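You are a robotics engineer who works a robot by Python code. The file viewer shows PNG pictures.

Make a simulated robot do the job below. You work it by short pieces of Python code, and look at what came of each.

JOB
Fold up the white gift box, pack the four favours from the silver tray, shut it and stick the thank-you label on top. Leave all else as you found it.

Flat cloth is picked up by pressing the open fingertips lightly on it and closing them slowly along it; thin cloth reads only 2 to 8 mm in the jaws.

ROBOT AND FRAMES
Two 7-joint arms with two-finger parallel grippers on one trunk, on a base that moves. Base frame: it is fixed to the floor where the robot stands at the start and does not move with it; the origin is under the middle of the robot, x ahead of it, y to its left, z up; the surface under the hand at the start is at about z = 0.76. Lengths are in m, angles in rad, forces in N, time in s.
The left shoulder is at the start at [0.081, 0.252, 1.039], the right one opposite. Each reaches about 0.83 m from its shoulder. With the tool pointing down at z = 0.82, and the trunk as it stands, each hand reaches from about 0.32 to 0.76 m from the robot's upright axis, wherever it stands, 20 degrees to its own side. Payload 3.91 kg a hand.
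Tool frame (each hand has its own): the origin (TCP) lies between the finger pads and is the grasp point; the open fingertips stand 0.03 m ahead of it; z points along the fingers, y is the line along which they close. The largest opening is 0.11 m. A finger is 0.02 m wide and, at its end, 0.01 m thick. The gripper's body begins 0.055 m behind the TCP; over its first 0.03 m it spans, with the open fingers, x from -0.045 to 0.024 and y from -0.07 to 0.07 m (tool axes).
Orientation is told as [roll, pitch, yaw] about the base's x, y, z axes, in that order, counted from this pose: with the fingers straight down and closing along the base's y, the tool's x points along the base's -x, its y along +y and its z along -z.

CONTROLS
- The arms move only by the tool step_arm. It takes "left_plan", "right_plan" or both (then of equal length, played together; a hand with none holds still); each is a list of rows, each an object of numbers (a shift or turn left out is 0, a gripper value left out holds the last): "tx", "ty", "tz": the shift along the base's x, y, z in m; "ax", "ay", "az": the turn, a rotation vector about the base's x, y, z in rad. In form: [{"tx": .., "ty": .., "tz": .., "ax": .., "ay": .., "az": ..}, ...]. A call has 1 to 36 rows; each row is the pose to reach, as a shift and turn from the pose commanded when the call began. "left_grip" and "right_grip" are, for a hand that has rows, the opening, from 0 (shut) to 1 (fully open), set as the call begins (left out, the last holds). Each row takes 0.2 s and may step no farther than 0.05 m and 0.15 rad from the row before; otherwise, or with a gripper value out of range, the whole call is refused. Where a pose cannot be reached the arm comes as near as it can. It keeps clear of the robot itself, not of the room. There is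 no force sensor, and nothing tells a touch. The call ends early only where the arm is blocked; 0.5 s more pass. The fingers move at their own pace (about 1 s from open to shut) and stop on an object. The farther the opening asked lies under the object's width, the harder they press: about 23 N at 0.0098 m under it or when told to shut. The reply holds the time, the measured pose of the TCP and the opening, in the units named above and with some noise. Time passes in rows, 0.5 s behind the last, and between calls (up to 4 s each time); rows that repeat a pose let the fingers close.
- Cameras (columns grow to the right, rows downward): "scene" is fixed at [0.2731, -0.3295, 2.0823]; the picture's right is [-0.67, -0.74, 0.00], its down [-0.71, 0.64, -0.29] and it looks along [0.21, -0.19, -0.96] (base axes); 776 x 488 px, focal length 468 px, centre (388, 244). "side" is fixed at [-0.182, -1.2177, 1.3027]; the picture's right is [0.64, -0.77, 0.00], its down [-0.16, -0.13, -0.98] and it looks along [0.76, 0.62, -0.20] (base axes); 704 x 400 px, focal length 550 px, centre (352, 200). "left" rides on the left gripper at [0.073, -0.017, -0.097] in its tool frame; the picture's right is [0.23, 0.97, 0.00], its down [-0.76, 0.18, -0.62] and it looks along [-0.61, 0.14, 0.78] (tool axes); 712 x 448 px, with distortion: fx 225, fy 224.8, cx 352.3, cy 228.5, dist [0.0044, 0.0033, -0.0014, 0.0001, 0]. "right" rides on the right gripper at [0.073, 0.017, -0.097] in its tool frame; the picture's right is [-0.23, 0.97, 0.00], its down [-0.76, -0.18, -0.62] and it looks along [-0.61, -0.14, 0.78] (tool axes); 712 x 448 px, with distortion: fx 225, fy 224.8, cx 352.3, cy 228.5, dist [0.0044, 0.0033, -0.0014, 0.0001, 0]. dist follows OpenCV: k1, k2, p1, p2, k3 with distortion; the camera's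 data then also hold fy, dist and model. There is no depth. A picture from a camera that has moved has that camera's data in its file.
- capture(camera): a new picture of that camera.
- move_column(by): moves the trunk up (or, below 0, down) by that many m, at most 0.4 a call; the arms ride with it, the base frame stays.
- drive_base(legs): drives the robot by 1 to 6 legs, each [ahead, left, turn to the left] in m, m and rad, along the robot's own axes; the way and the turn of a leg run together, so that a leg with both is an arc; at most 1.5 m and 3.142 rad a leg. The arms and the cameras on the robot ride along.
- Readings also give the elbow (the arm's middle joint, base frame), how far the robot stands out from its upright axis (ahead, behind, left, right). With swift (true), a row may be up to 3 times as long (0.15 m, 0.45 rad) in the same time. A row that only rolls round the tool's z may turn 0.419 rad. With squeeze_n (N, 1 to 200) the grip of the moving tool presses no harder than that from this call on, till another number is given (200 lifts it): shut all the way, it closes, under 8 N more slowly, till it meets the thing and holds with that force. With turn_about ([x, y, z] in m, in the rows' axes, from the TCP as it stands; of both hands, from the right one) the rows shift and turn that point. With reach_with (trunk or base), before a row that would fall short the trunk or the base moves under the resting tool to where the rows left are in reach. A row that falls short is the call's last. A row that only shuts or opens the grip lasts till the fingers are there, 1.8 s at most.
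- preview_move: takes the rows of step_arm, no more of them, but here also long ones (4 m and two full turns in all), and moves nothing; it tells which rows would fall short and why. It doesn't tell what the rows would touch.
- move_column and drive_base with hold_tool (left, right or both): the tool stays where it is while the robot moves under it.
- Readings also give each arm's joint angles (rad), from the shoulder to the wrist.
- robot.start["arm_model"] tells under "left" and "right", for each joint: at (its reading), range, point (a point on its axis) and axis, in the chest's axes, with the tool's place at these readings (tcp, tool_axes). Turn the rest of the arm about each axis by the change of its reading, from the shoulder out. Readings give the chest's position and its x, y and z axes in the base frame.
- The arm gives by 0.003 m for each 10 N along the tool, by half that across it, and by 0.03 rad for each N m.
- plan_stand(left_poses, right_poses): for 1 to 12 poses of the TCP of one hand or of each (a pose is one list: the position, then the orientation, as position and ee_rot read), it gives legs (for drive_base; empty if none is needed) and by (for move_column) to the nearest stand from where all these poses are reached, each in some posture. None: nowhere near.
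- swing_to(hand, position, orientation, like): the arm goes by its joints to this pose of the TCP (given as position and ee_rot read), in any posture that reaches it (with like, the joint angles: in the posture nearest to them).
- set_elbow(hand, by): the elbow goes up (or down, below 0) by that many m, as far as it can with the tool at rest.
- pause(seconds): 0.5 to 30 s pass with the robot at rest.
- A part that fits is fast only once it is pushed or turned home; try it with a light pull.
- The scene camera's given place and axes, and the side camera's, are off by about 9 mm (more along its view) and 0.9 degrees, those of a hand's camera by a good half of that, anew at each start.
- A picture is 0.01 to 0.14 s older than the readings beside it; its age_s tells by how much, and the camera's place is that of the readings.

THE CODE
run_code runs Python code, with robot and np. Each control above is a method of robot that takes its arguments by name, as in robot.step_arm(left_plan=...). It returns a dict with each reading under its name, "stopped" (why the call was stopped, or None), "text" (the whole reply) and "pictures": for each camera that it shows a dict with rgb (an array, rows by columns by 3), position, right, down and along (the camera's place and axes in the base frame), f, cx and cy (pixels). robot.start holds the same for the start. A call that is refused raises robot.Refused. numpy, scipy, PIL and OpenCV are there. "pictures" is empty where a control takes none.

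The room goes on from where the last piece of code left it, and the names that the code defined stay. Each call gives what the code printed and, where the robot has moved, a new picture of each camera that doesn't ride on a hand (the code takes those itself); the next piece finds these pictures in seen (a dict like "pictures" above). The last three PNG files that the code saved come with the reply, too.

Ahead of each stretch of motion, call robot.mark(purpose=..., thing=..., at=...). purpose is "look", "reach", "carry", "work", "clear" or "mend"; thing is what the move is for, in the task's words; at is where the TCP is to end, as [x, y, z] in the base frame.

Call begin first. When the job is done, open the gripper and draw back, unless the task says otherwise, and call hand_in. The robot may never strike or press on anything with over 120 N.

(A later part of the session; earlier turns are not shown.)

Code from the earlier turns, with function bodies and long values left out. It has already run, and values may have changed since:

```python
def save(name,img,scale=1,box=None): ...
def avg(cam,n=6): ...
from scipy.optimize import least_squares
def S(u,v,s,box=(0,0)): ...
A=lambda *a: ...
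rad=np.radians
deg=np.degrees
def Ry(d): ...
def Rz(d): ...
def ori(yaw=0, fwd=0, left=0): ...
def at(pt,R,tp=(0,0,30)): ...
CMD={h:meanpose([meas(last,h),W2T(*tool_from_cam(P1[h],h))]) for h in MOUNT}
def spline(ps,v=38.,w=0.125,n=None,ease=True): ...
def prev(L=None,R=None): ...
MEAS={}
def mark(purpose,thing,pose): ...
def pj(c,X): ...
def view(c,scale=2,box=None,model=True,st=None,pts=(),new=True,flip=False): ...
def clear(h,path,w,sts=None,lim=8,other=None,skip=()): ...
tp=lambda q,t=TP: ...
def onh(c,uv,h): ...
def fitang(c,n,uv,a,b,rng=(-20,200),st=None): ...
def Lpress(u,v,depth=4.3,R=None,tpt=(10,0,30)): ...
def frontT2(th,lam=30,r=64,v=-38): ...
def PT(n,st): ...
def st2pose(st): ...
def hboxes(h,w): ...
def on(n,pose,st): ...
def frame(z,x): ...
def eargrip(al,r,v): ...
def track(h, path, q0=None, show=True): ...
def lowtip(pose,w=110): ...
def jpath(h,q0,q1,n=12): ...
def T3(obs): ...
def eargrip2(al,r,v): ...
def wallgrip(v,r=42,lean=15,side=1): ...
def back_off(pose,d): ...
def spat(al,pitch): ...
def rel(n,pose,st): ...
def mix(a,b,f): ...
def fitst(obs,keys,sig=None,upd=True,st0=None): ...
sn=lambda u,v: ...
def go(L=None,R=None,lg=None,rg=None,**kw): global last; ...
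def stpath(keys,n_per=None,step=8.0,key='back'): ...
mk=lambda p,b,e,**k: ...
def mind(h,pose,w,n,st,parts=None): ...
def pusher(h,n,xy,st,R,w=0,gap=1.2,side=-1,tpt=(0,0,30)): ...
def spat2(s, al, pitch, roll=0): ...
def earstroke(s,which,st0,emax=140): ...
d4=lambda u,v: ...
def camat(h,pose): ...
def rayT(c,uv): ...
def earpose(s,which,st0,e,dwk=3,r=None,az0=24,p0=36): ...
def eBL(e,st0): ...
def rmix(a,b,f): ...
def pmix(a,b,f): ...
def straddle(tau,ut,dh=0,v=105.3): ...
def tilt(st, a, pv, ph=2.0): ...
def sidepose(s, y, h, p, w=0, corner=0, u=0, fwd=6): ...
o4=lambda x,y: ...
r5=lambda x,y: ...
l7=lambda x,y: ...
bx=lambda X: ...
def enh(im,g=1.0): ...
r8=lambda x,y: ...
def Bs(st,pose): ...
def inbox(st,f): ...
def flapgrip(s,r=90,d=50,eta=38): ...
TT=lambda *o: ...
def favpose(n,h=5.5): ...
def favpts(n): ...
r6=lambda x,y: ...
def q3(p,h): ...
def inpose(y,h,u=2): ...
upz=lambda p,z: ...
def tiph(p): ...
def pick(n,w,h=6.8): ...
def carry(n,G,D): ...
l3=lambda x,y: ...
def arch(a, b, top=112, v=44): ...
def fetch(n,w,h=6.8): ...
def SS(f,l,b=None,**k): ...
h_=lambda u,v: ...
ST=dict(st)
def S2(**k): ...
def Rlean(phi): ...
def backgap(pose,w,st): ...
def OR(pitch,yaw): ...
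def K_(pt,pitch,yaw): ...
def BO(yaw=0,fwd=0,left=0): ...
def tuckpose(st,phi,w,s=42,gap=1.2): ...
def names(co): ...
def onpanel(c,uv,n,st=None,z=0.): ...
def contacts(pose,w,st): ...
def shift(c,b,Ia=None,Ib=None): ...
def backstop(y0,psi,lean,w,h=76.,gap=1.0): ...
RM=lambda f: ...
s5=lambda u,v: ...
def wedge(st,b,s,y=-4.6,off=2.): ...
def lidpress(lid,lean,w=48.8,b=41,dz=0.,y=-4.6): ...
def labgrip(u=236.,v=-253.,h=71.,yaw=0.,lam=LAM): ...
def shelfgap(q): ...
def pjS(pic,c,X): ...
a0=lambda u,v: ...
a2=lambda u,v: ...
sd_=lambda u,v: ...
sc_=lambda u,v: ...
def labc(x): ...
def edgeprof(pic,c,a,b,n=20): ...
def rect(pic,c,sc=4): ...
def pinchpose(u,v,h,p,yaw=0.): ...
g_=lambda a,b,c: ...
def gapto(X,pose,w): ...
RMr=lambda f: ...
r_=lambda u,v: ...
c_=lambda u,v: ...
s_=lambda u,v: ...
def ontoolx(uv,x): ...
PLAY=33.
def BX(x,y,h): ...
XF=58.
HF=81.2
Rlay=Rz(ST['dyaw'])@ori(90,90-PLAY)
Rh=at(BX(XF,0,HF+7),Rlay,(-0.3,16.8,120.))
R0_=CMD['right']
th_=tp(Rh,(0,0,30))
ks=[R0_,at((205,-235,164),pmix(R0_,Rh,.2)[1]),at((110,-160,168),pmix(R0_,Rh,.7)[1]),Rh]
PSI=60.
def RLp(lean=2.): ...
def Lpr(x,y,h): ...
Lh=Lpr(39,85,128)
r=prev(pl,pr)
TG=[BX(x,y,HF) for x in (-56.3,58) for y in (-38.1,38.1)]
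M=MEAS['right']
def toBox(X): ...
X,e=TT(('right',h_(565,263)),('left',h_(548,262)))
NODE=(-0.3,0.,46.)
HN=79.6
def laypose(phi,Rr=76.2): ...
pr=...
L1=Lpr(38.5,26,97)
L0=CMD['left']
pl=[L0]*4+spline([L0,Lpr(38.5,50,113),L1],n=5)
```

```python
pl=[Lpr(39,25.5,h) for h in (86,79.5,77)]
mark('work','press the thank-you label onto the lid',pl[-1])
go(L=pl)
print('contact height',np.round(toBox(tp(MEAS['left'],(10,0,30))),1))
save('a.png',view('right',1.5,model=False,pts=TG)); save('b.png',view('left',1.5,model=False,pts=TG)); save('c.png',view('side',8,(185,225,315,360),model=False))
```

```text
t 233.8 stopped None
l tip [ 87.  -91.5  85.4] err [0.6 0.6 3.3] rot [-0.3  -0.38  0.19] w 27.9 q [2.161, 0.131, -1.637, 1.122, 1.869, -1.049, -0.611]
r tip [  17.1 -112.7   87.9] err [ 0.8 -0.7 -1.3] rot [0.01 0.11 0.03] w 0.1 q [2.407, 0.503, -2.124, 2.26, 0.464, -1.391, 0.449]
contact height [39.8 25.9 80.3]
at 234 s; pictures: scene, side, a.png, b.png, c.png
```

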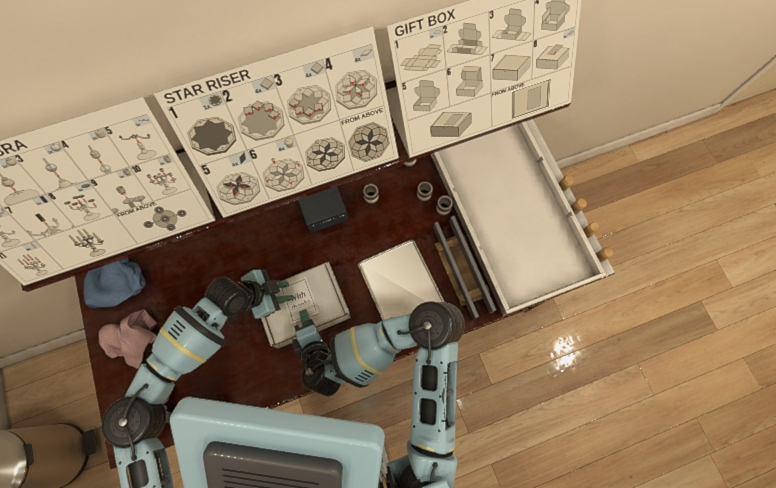

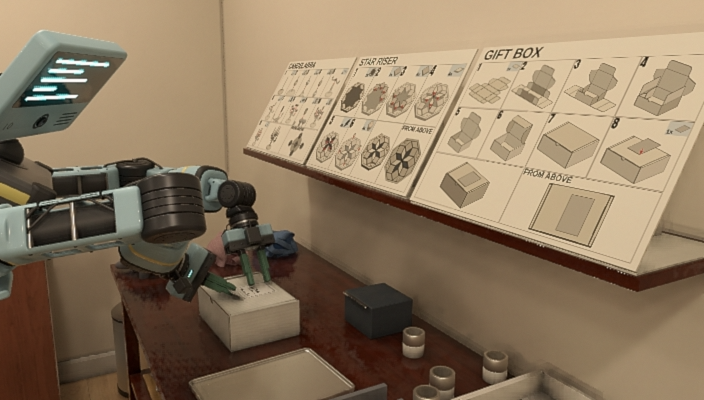

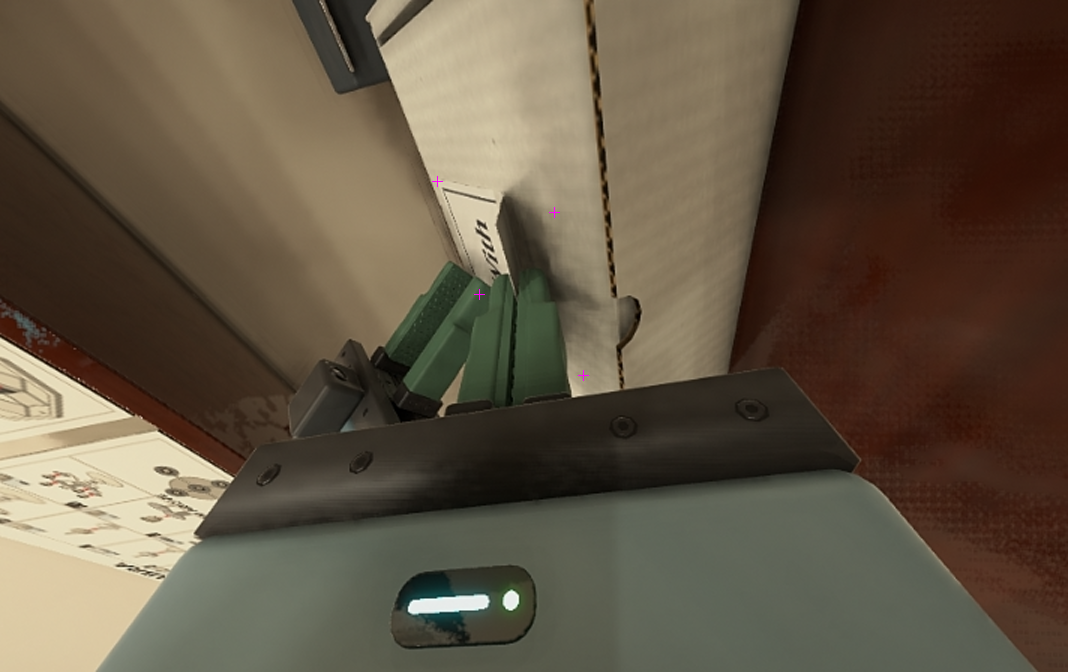

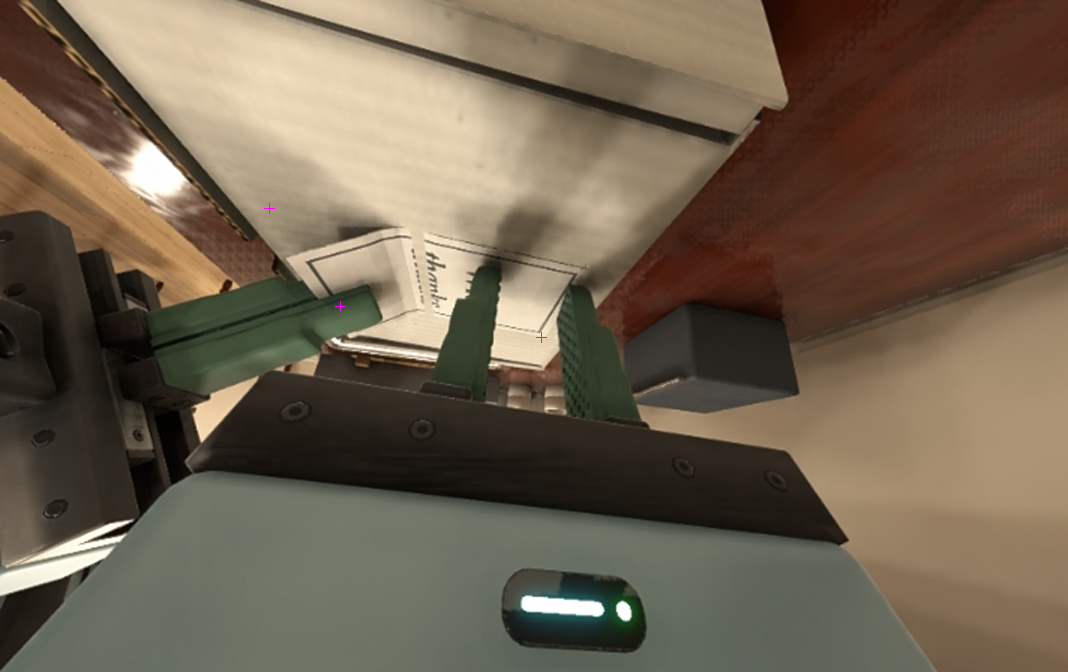

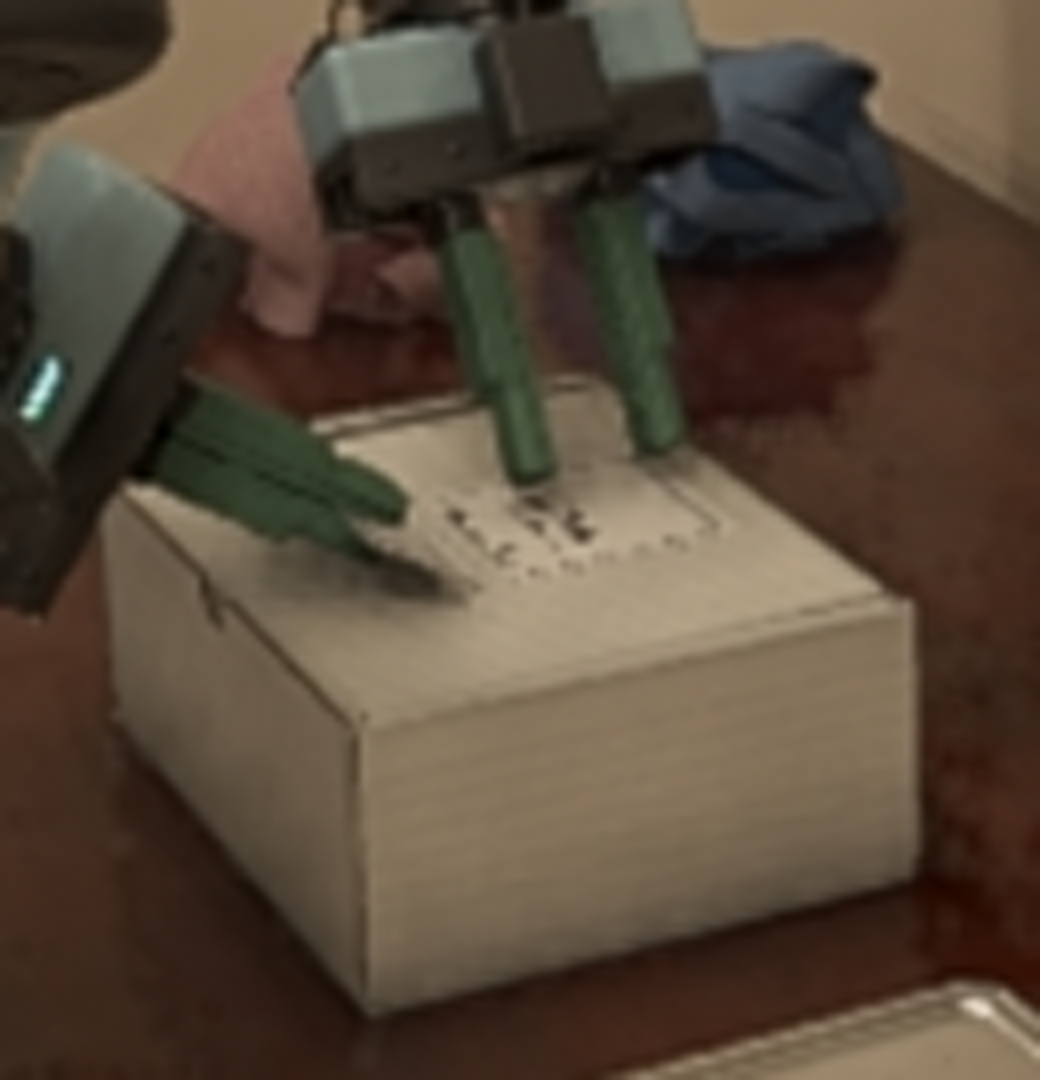

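```python
R0_=CMD['right']; yv=R0_[1][:,1]
R1=(R0_[0]-3.5*yv,R0_[1])
mark('clear','the thank-you label',back_off(R1,42))
go(R=[R1],rg=9)
go(R=[back_off(R1,d) for d in (10,26,42)])
save('a.png',view('right',1.5,model=False,pts=TG)); save('b.png',view('left',1.5,model=False,pts=TG)); save('c.png',view('side',8,(185,225,315,360),model=False))
```

```text
t 234.6 stopped None
l tip [ 86.4 -91.2  85.4] err [0.1 0.8 3.4] rot [-0.16 -0.03  0.29] w 27.9 q [2.161, 0.127, -1.637, 1.117, 1.871, -1.054, -0.609]
r tip [  20.  -112.3   92.4] err [ 1.8 -0.4  0.3] rot [0.07 0.1  0.04] w 8.6 q [2.416, 0.506, -2.117, 2.255, 0.476, -1.384, 0.44]
t 235.6 stopped None
l tip [ 86.4 -91.1  85.4] err [0.  0.9 3.4] rot [-0.08 -0.14  0.29] w 27.9 q [2.178, 0.127, -1.66, 1.119, 1.894, -1.042, -0.611]
r tip [ -15.5 -113.2  116. ] err [1.5 0.2 1. ] rot [0.04 0.16 0.04] w 8.5 q [2.475, 0.515, -2.089, 2.388, 0.541, -1.475, 0.473]
at 236 s; pictures: scene, side, a.png, b.png, c.png
```

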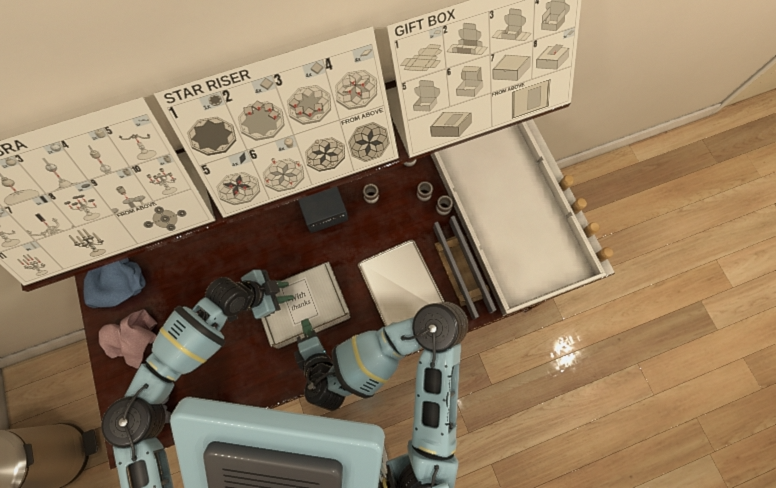

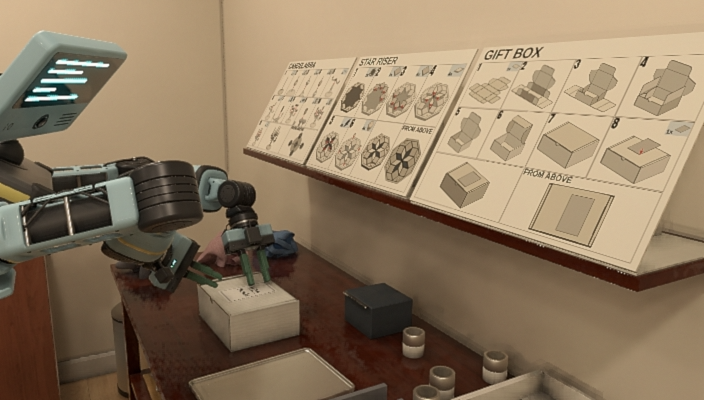

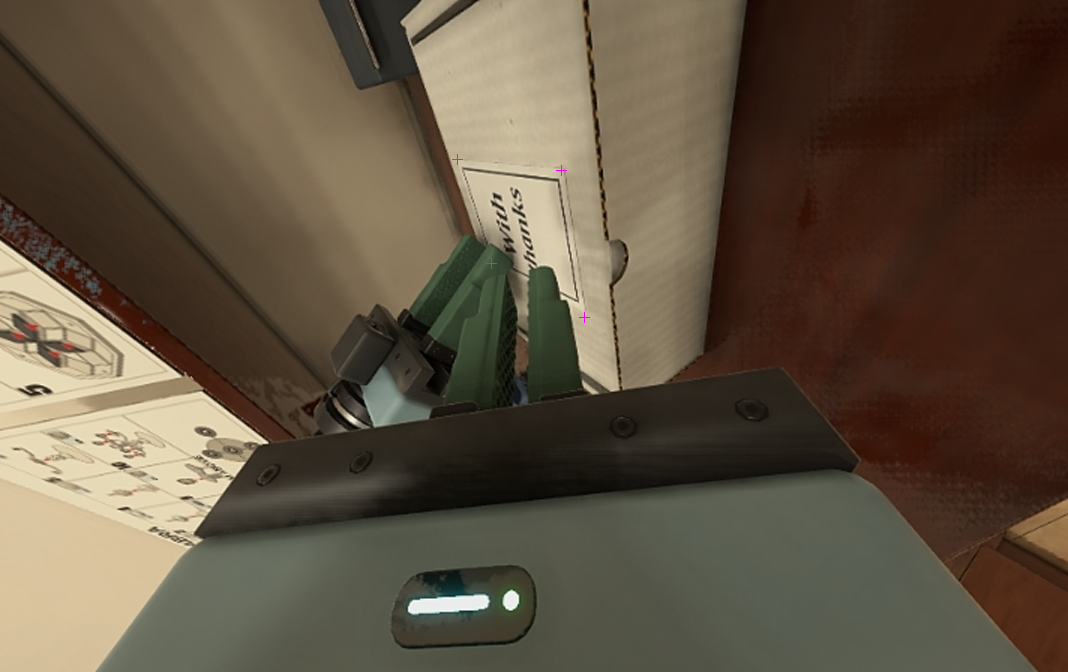

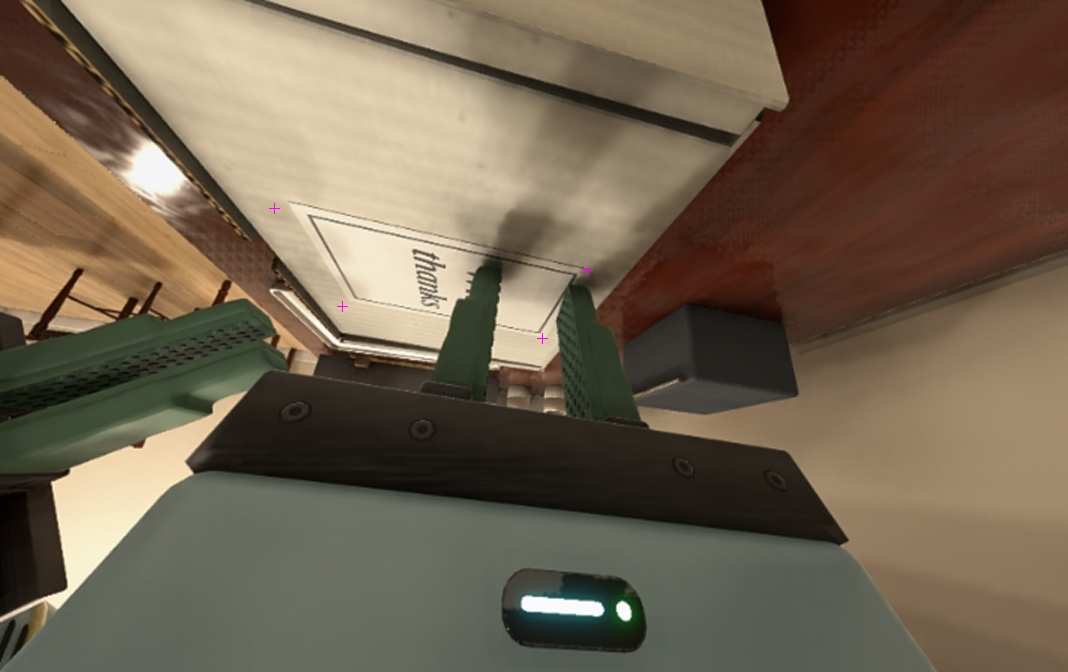

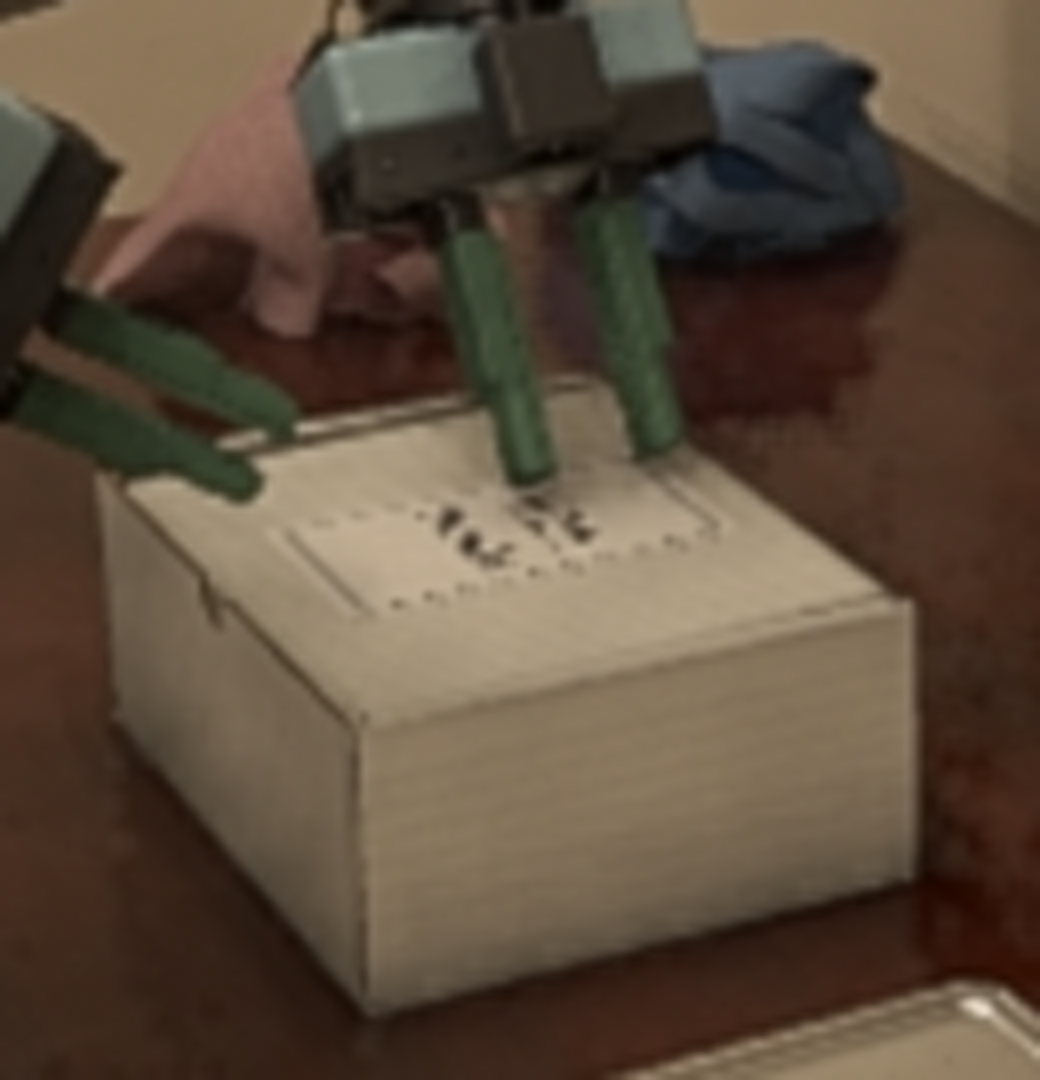

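```python
def hop(a,b,hc,hp):  # a,b: (x,y); hc: height of travel; hp: pressed height
    n=int(np.ceil(np.hypot(b[0]-a[0],b[1]-a[1])/40))
    return [Lpr(*a,hc)]+[Lpr(a[0]+(b[0]-a[0])*k/n,a[1]+(b[1]-a[1])*k/n,hc+(2 if k<n else 0)) for k in range(1,n+1)]+[Lpr(*b,hp+2),Lpr(*b,hp),Lpr(*b,hp)]
pl=hop((39,25.5),(39,0),87.5,77)+hop((39,0),(39,-25.5),87.5,77)[:-1]
R0_=CMD['right']; Rrest=at((25,-345,190),Rz(8)@ori(90,42))
pr=spline([R0_,at((-8,-160,150),pmix(R0_,Rrest,.4)[1]),at((8,-255,178),pmix(R0_,Rrest,.8)[1]),Rrest],n=len(pl))
clear('right',pr,60,lim=25,other=(pl,28)); print(np.round(np.array(track('right',pr,show=False))[:,3],2))
r=prev(pl,pr)
if 'every row is in reach' in r['text']:
    mark('work','press the thank-you label onto the lid',pl[-1])
    go(L=pl,R=pr,rg=60)
print('contact height',np.round(toBox(tp(MEAS['left'],(10,0,30))),1))
save('b.png',view('left',1.5,model=False,pts=TG)); save('c.png',view('side',8,(185,225,315,360),model=False))
```

```text
clear right {('tip+', 'front'): (16.4, 0), ('tip+', 'lid'): (21.3, 0), ('tip+', 'tuck'): (21.3, 0)}
[2.4  2.4  2.39 2.37 2.33 2.28 2.22 2.17 2.14]
preview: every row is in reach
t 237.9 stopped None
l tip [  88.4 -145.3   85.4] err [ 0.1 -2.3  3.5] rot [ 0.02 -0.04  0.19] w 28.6 q [2.154, -0.047, -1.63, 0.918, 1.883, -1.072, -0.635]
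r tip [  26.4 -345.2  190.7] err [ 1.2 -0.3  0.5] rot [ 0.14 -0.42  0.01] w 59.6 q [2.59, 1.311, -1.855, 2.142, 1.244, -1.066, -0.784]
contact height [ 39.  -27.8  80.5]
at 238 s; pictures: scene, side, b.png, c.png
```

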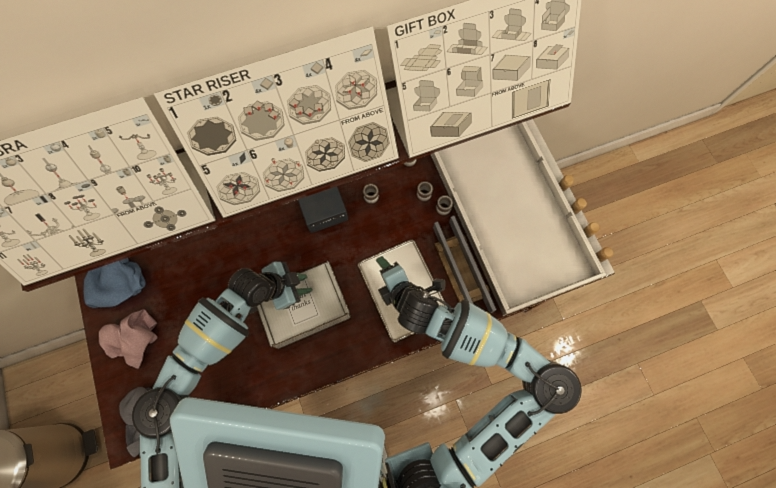

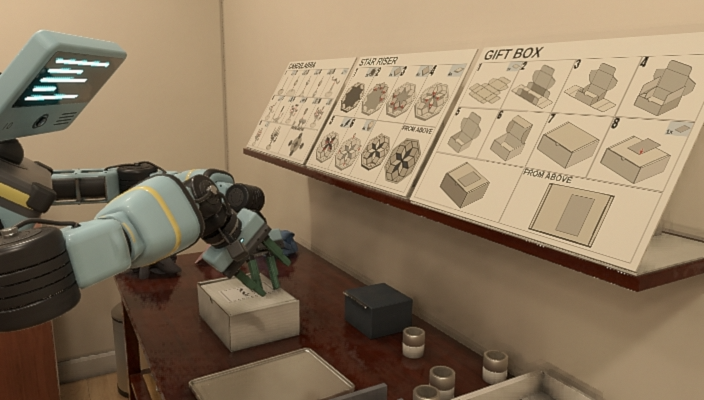

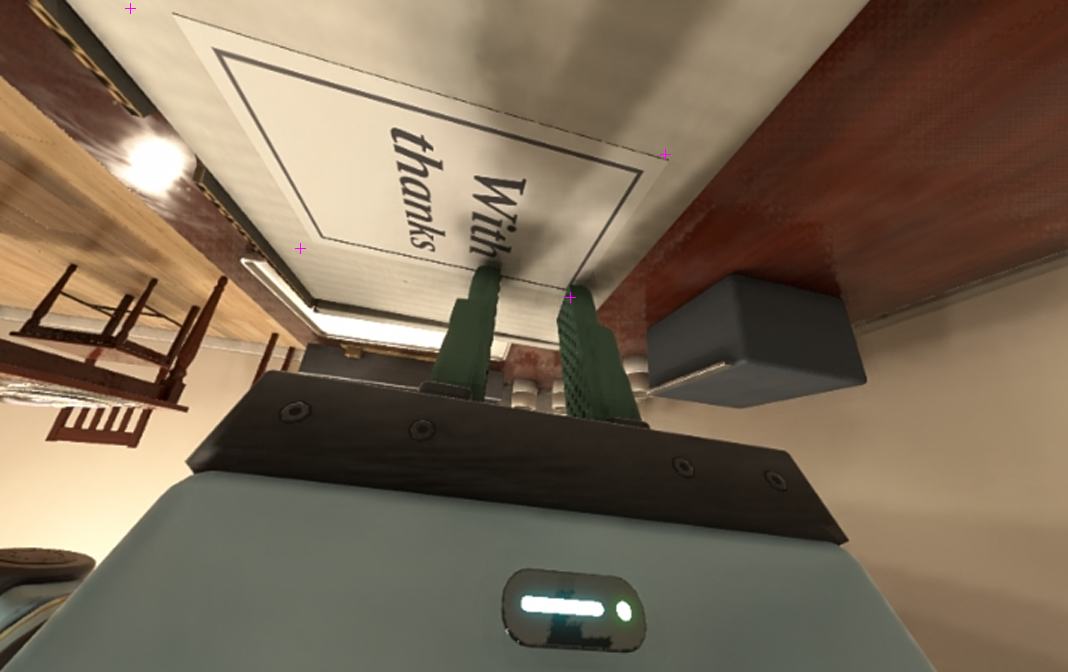

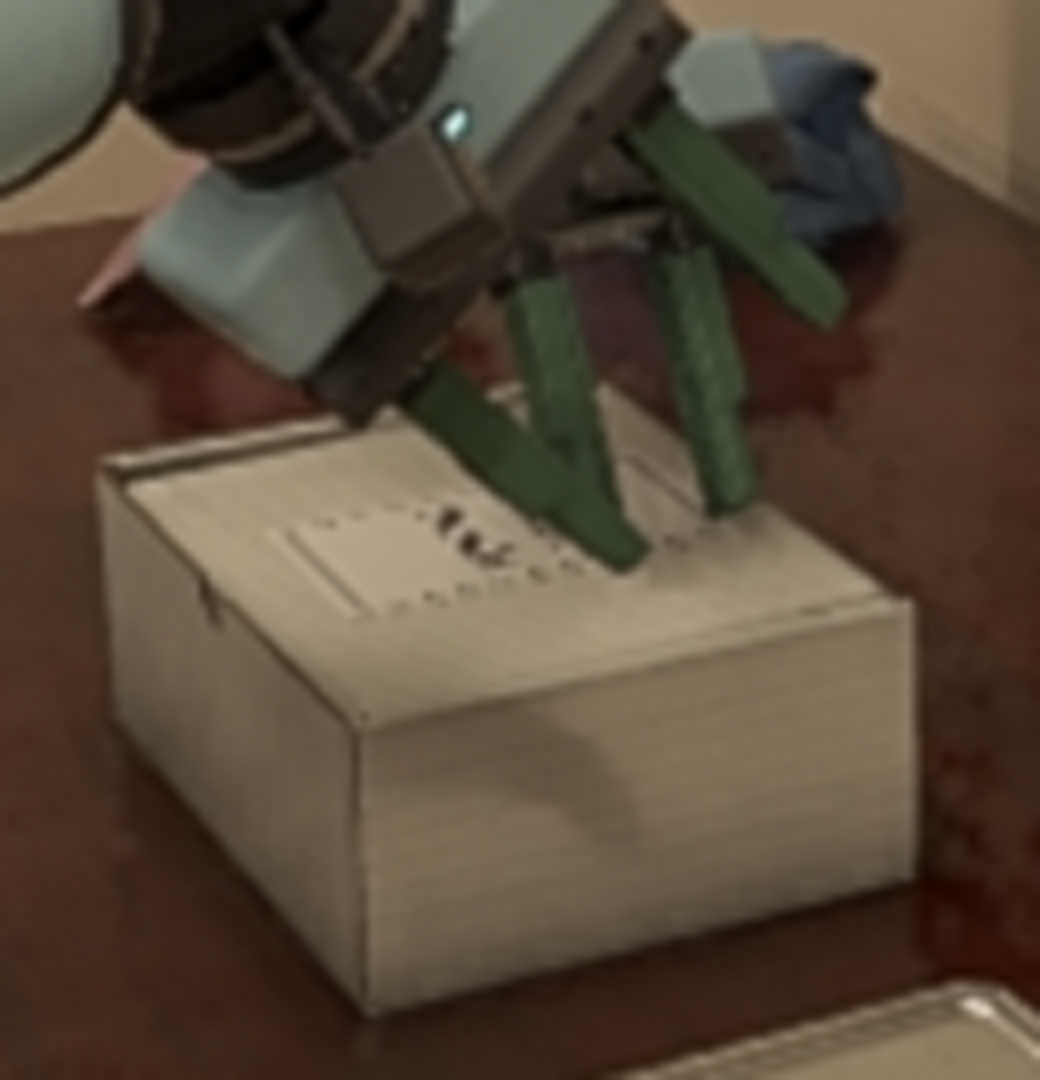

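```python
def onbox(c,uv,ax,val):
    a=toBox(np.r_[onh(c,uv,0)[:2],0]); b=toBox(np.r_[onh(c,uv,100)[:2],100]); f=(val-a[ax])/(b[ax]-a[ax]); return a+f*(b-a)
BLc=onbox('left',h_(668,159),2,81.); print('far left',np.round(BLc,1))
FLc=onbox('left',h_(174,14),0,BLc[0]-114.2); print('front left',np.round(FLc,1))
slope=(81-FLc[2])/114.2; print('slope deg',deg(slope))
XC=FLc[0]+19+1; HC=80.4-slope*(39-XC); print(XC,HC)
pl=hop((39,-25.5),(XC,-24.5),88.,HC-3.8)+hop((XC,-24.5),(XC,0),HC+7,HC-3.8)+hop((XC,0),(XC,25.5),HC+7,HC-3.8)[:-1]
if 0.5<deg(slope)<3.5:
    mark('work','press the thank-you label onto the lid',pl[-1])
    go(L=pl)
print('contact height',np.round(toBox(tp(MEAS['left'],(10,0,30))),1))
save('b.png',view('left',1.5,model=False)); save('c.png',view('side',8,(185,225,315,360),model=False))
```

```text
far left [59.6 36.9 81. ]
front left [-54.6  34.3  73.7]
slope deg 3.6719757374551496
-34.59931790726138 75.68316200695018
contact height [ 39.  -27.8  80.5]
at 238 s; pictures: b.png, c.png
```

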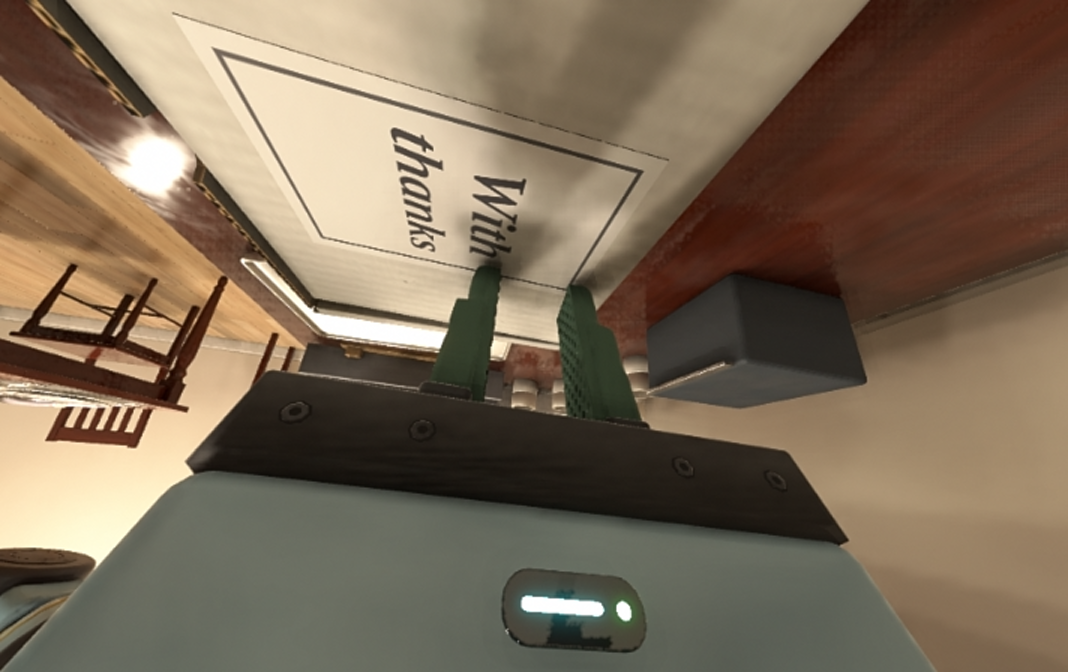

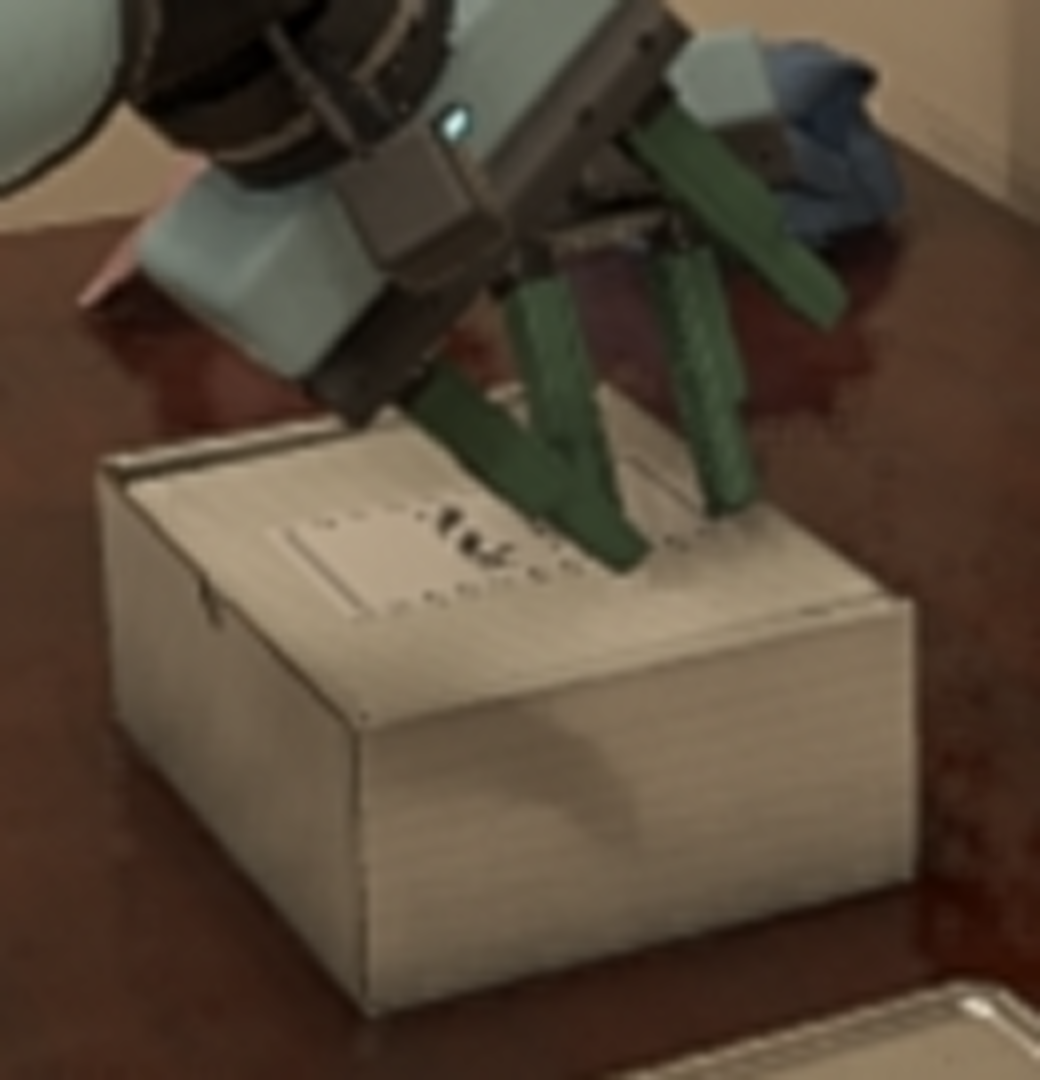

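```python
def labpts(x,pts):
    cx,cy,h,yaw,pit=x[:5]; R=Rz(yaw)@Ry(-pit)
    return [BX(*(A(cx,cy,h)+R@A(a,b,0))) for a,b in pts]
def fitlab(obs):
    def f(x):
        i=x[5]; M_={'FL':(-57.15,38.1),'BL':(57.15,38.1),'FR':(-57.15,-38.1),'BR':(57.15,-38.1),'fl':(-57.15+i,38.1-i),'bl':(57.15-i,38.1-i),'fr':(-57.15+i,-38.1+i),'br':(57.15-i,-38.1+i)}
        return np.concatenate([pj(c,np.atleast_2d(labpts(x,[M_[k]])[0]))[0]-uv for c,k,uv in obs]+[[(i-5)*2]])
    s=least_squares(f,[1,0,79,0,2,5]); print('centre x,y,h yaw pitch inset',np.round(s.x,1),'rms',np.round(np.sqrt((s.fun**2).mean()),2)); return s.x
s_=lambda u,v:S(u,v,8,(185,225))
x=fitlab([('left','FL',h_(174,14)),('left','BL',h_(668,159)),('left','fl',h_(218,51)),('left','bl',h_(642,172)),('left','fr',h_(323,238))])
x=fitlab([('left','FL',h_(174,14)),('left','BL',h_(668,159)),('left','fl',h_(218,51)),('left','bl',h_(642,172)),('left','fr',h_(323,238)),('side','fl',s_(284,529)),('side','fr',s_(367,615)),('side','bl',s_(630,457))])
```

```text
centre x,y,h yaw pitch inset [ 4.  -2.9 77.  -0.5  1.3  5. ] rms 0.43
centre x,y,h yaw pitch inset [ 3.9 -2.8 77.2 -0.3  1.5  5. ] rms 0.58
at 238 s; pictures: none, as the robot has not moved
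```

```python
XC=-34.5; HC=78.4
pl=hop((39,-25.5),(XC,-25.5),88.,HC-4)+hop((XC,-25.5),(XC,-1),HC+7,HC-4)+hop((XC,-1),(XC,24),HC+7,HC-4)[:-1]
mark('work','press the thank-you label onto the lid',pl[-1])
go(L=pl)
print('contact height',np.round(toBox(tp(MEAS['left'],(10,0,30))),1))
save('b.png',view('left',1.5,model=False)); save('c.png',view('side',8,(185,225,315,360),model=False))
```

```text
t 241.2 stopped None
l tip [ 13.3 -96.3  83.1] err [0.4 0.1 3.7] rot [ 0.13 -0.08  0.27] w 28.6 q [2.227, 0.227, -1.731, 1.487, 1.789, -0.927, -0.326]
r tip [  24.6 -345.5  190.5] err [-0.4 -0.4  0.5] rot [-0.11 -0.08 -0.03] w 59.6 q [2.587, 1.307, -1.859, 2.143, 1.244, -1.07, -0.78]
contact height [-34.   24.1  78.1]
at 241 s; pictures: scene, side, b.png, c.png
```

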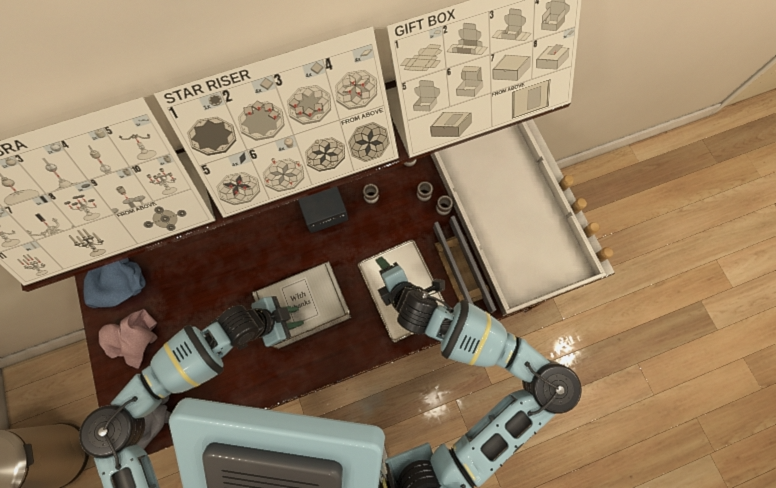

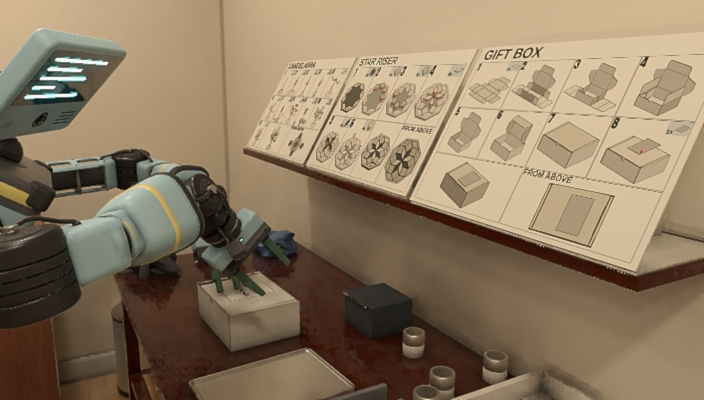

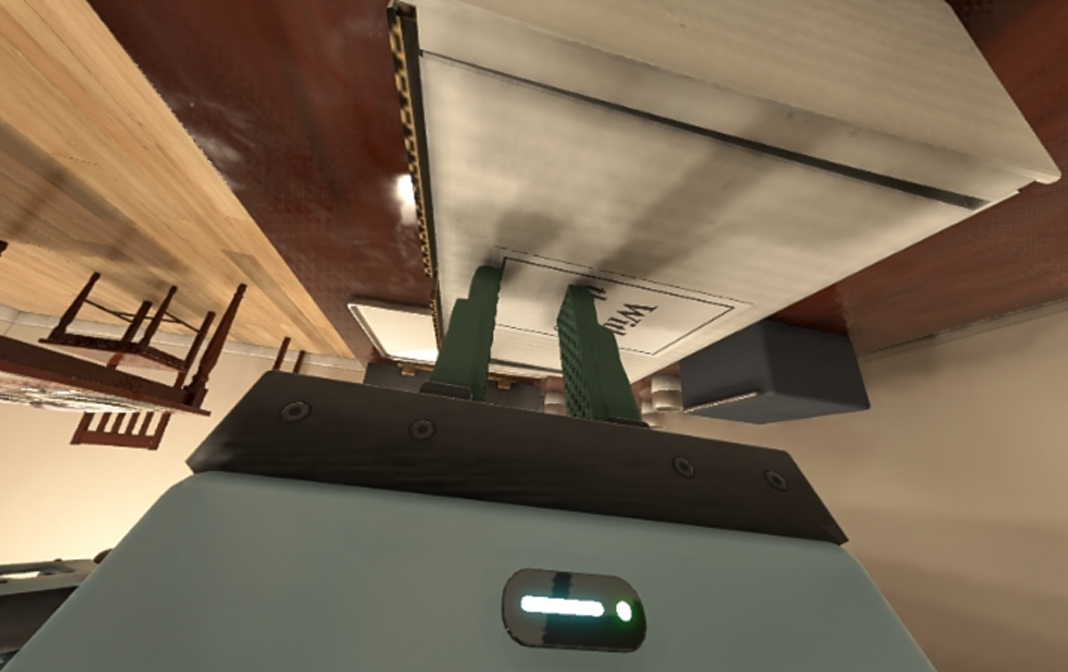

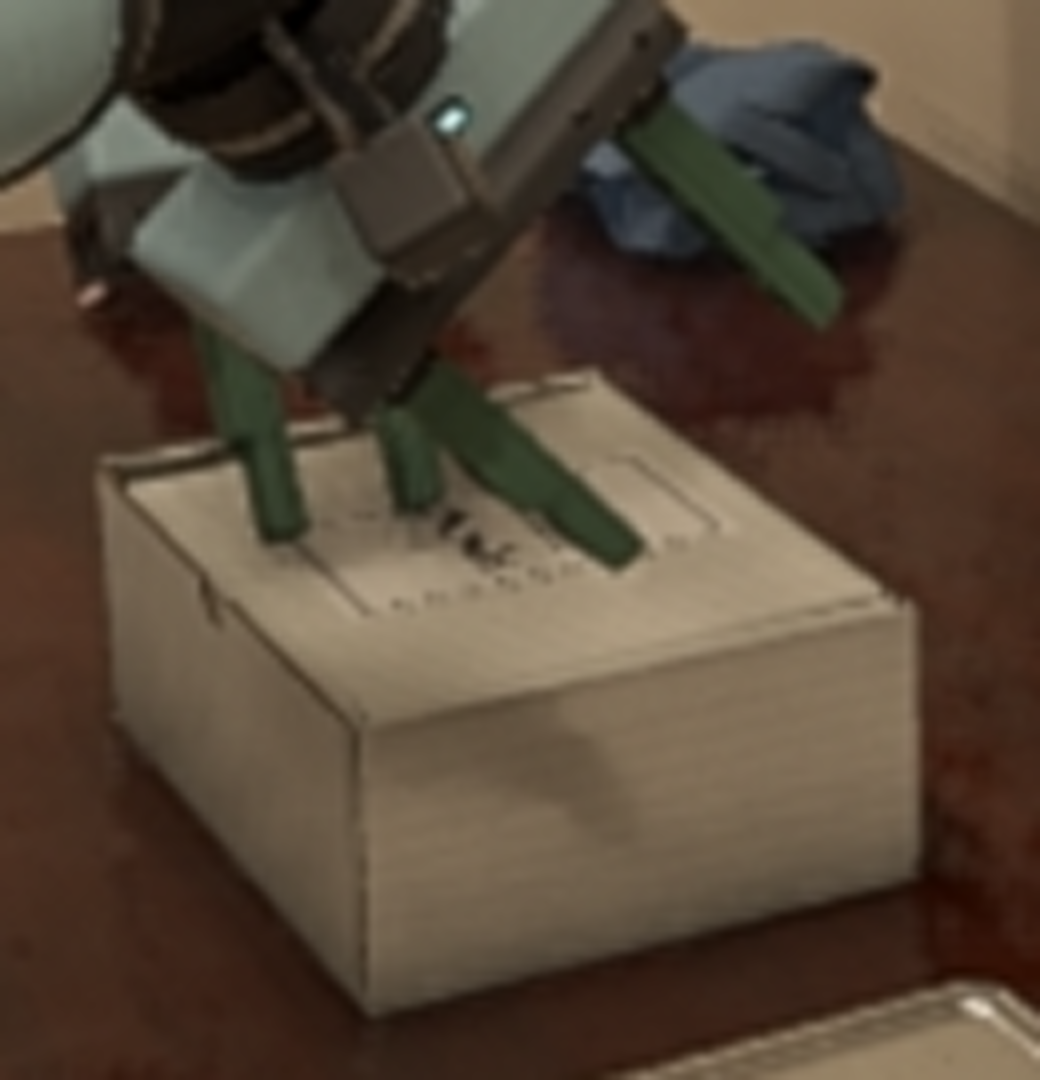

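```python
pl=[Lpr(XC,24,88),Lpr(XC+6,28,108),Lpr(XC+16,40,128)]
mark('clear','the labelled gift box',pl[-1])
go(L=pl)
save('a.png',view('left',3,(130,0,520,280),model=False)); save('b.png',view('right',1.5,model=False))
```

```text
t 242.2 stopped None
l tip [ 27.  -79.4 133.6] err [-1.2  0.3  0.6] rot [ 0.23 -0.02  0.12] w 28.5 q [2.276, 0.258, -1.653, 1.45, 1.855, -1.038, -0.384]
r tip [  25.  -345.6  190.3] err [-0.  -0.6  0.3] rot [-0.09 -0.01 -0.03] w 59.6 q [2.587, 1.307, -1.857, 2.143, 1.244, -1.07, -0.782]
at 242 s; pictures: scene, side, a.png, b.png
```

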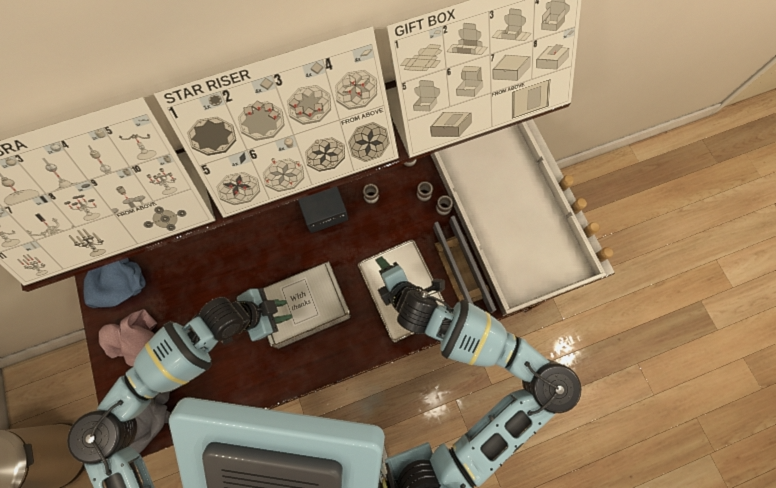

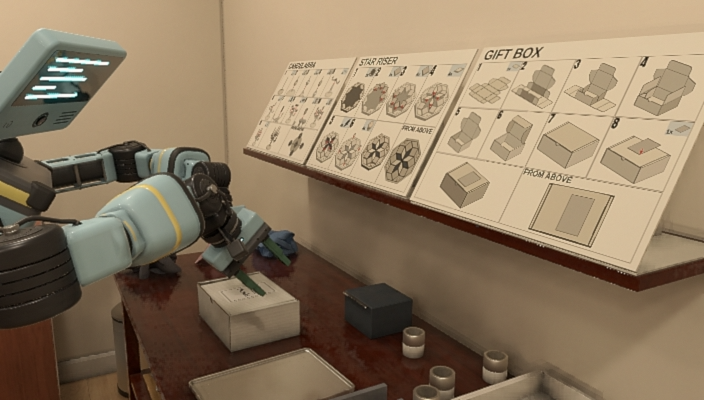

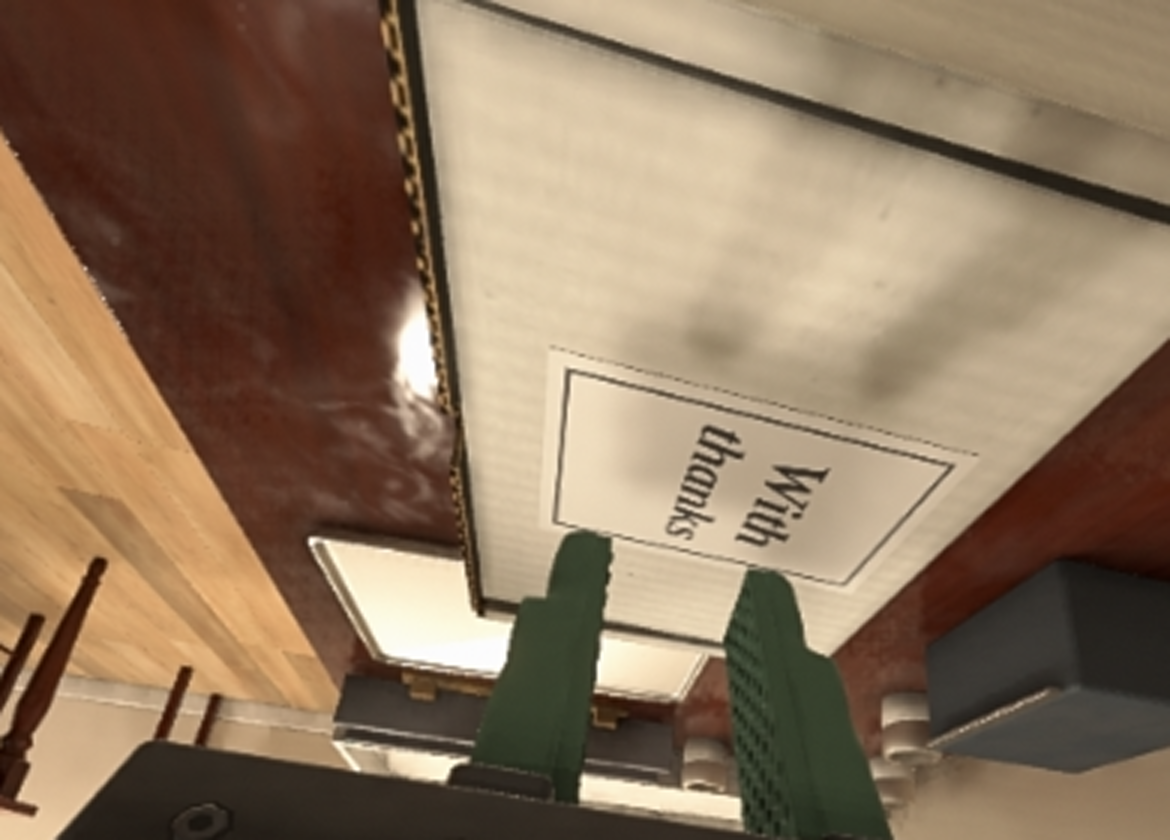

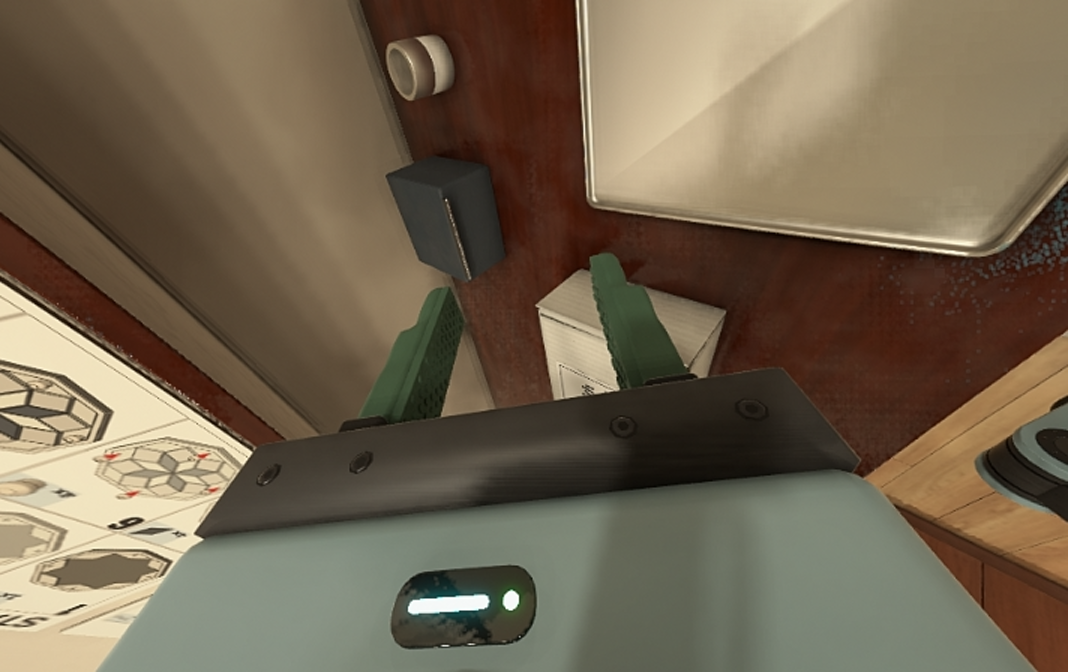

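```python
L0=CMD['left']; Le=at((45,120,205),L0[1])
pl=spline([L0,at((34,0,178),L0[1]),Le],v=42)
mark('clear','the labelled gift box',Le)
r=prev(L=pl)
if 'every row is in reach' in r['text']: go(L=pl,lg=60)
s0=robot.start['pictures']
sc_now=avg('scene',4)['rgb']; sd_now=avg('side',4)['rgb']
b=(60,110,630,480)
save('a.png',np.vstack([s0['scene']['rgb'][b[1]:b[3],b[0]:b[2]],sc_now[b[1]:b[3],b[0]:b[2]]]),1.7)
save('b.png',view('scene',8,(245,250,360,355),model=False))
save('c.png',view('side',4,(430,40,704,290),model=False))
```

```text
preview: every row is in reach
t 244.0 stopped None
l tip [ 45.4 119.3 203.6] err [ 0.4 -0.8 -1.3] rot [0.19 0.01 0.18] w 60.2 q [2.382, 0.709, -1.583, 1.562, 2.039, -1.276, -0.684]
r tip [  24.7 -345.7  190.5] err [-0.3 -0.7  0.5] rot [-0.06 -0.02  0.04] w 59.6 q [2.601, 1.307, -1.848, 2.142, 1.257, -1.082, -0.787]
at 244 s; pictures: scene, side, a.png, b.png, c.png
```

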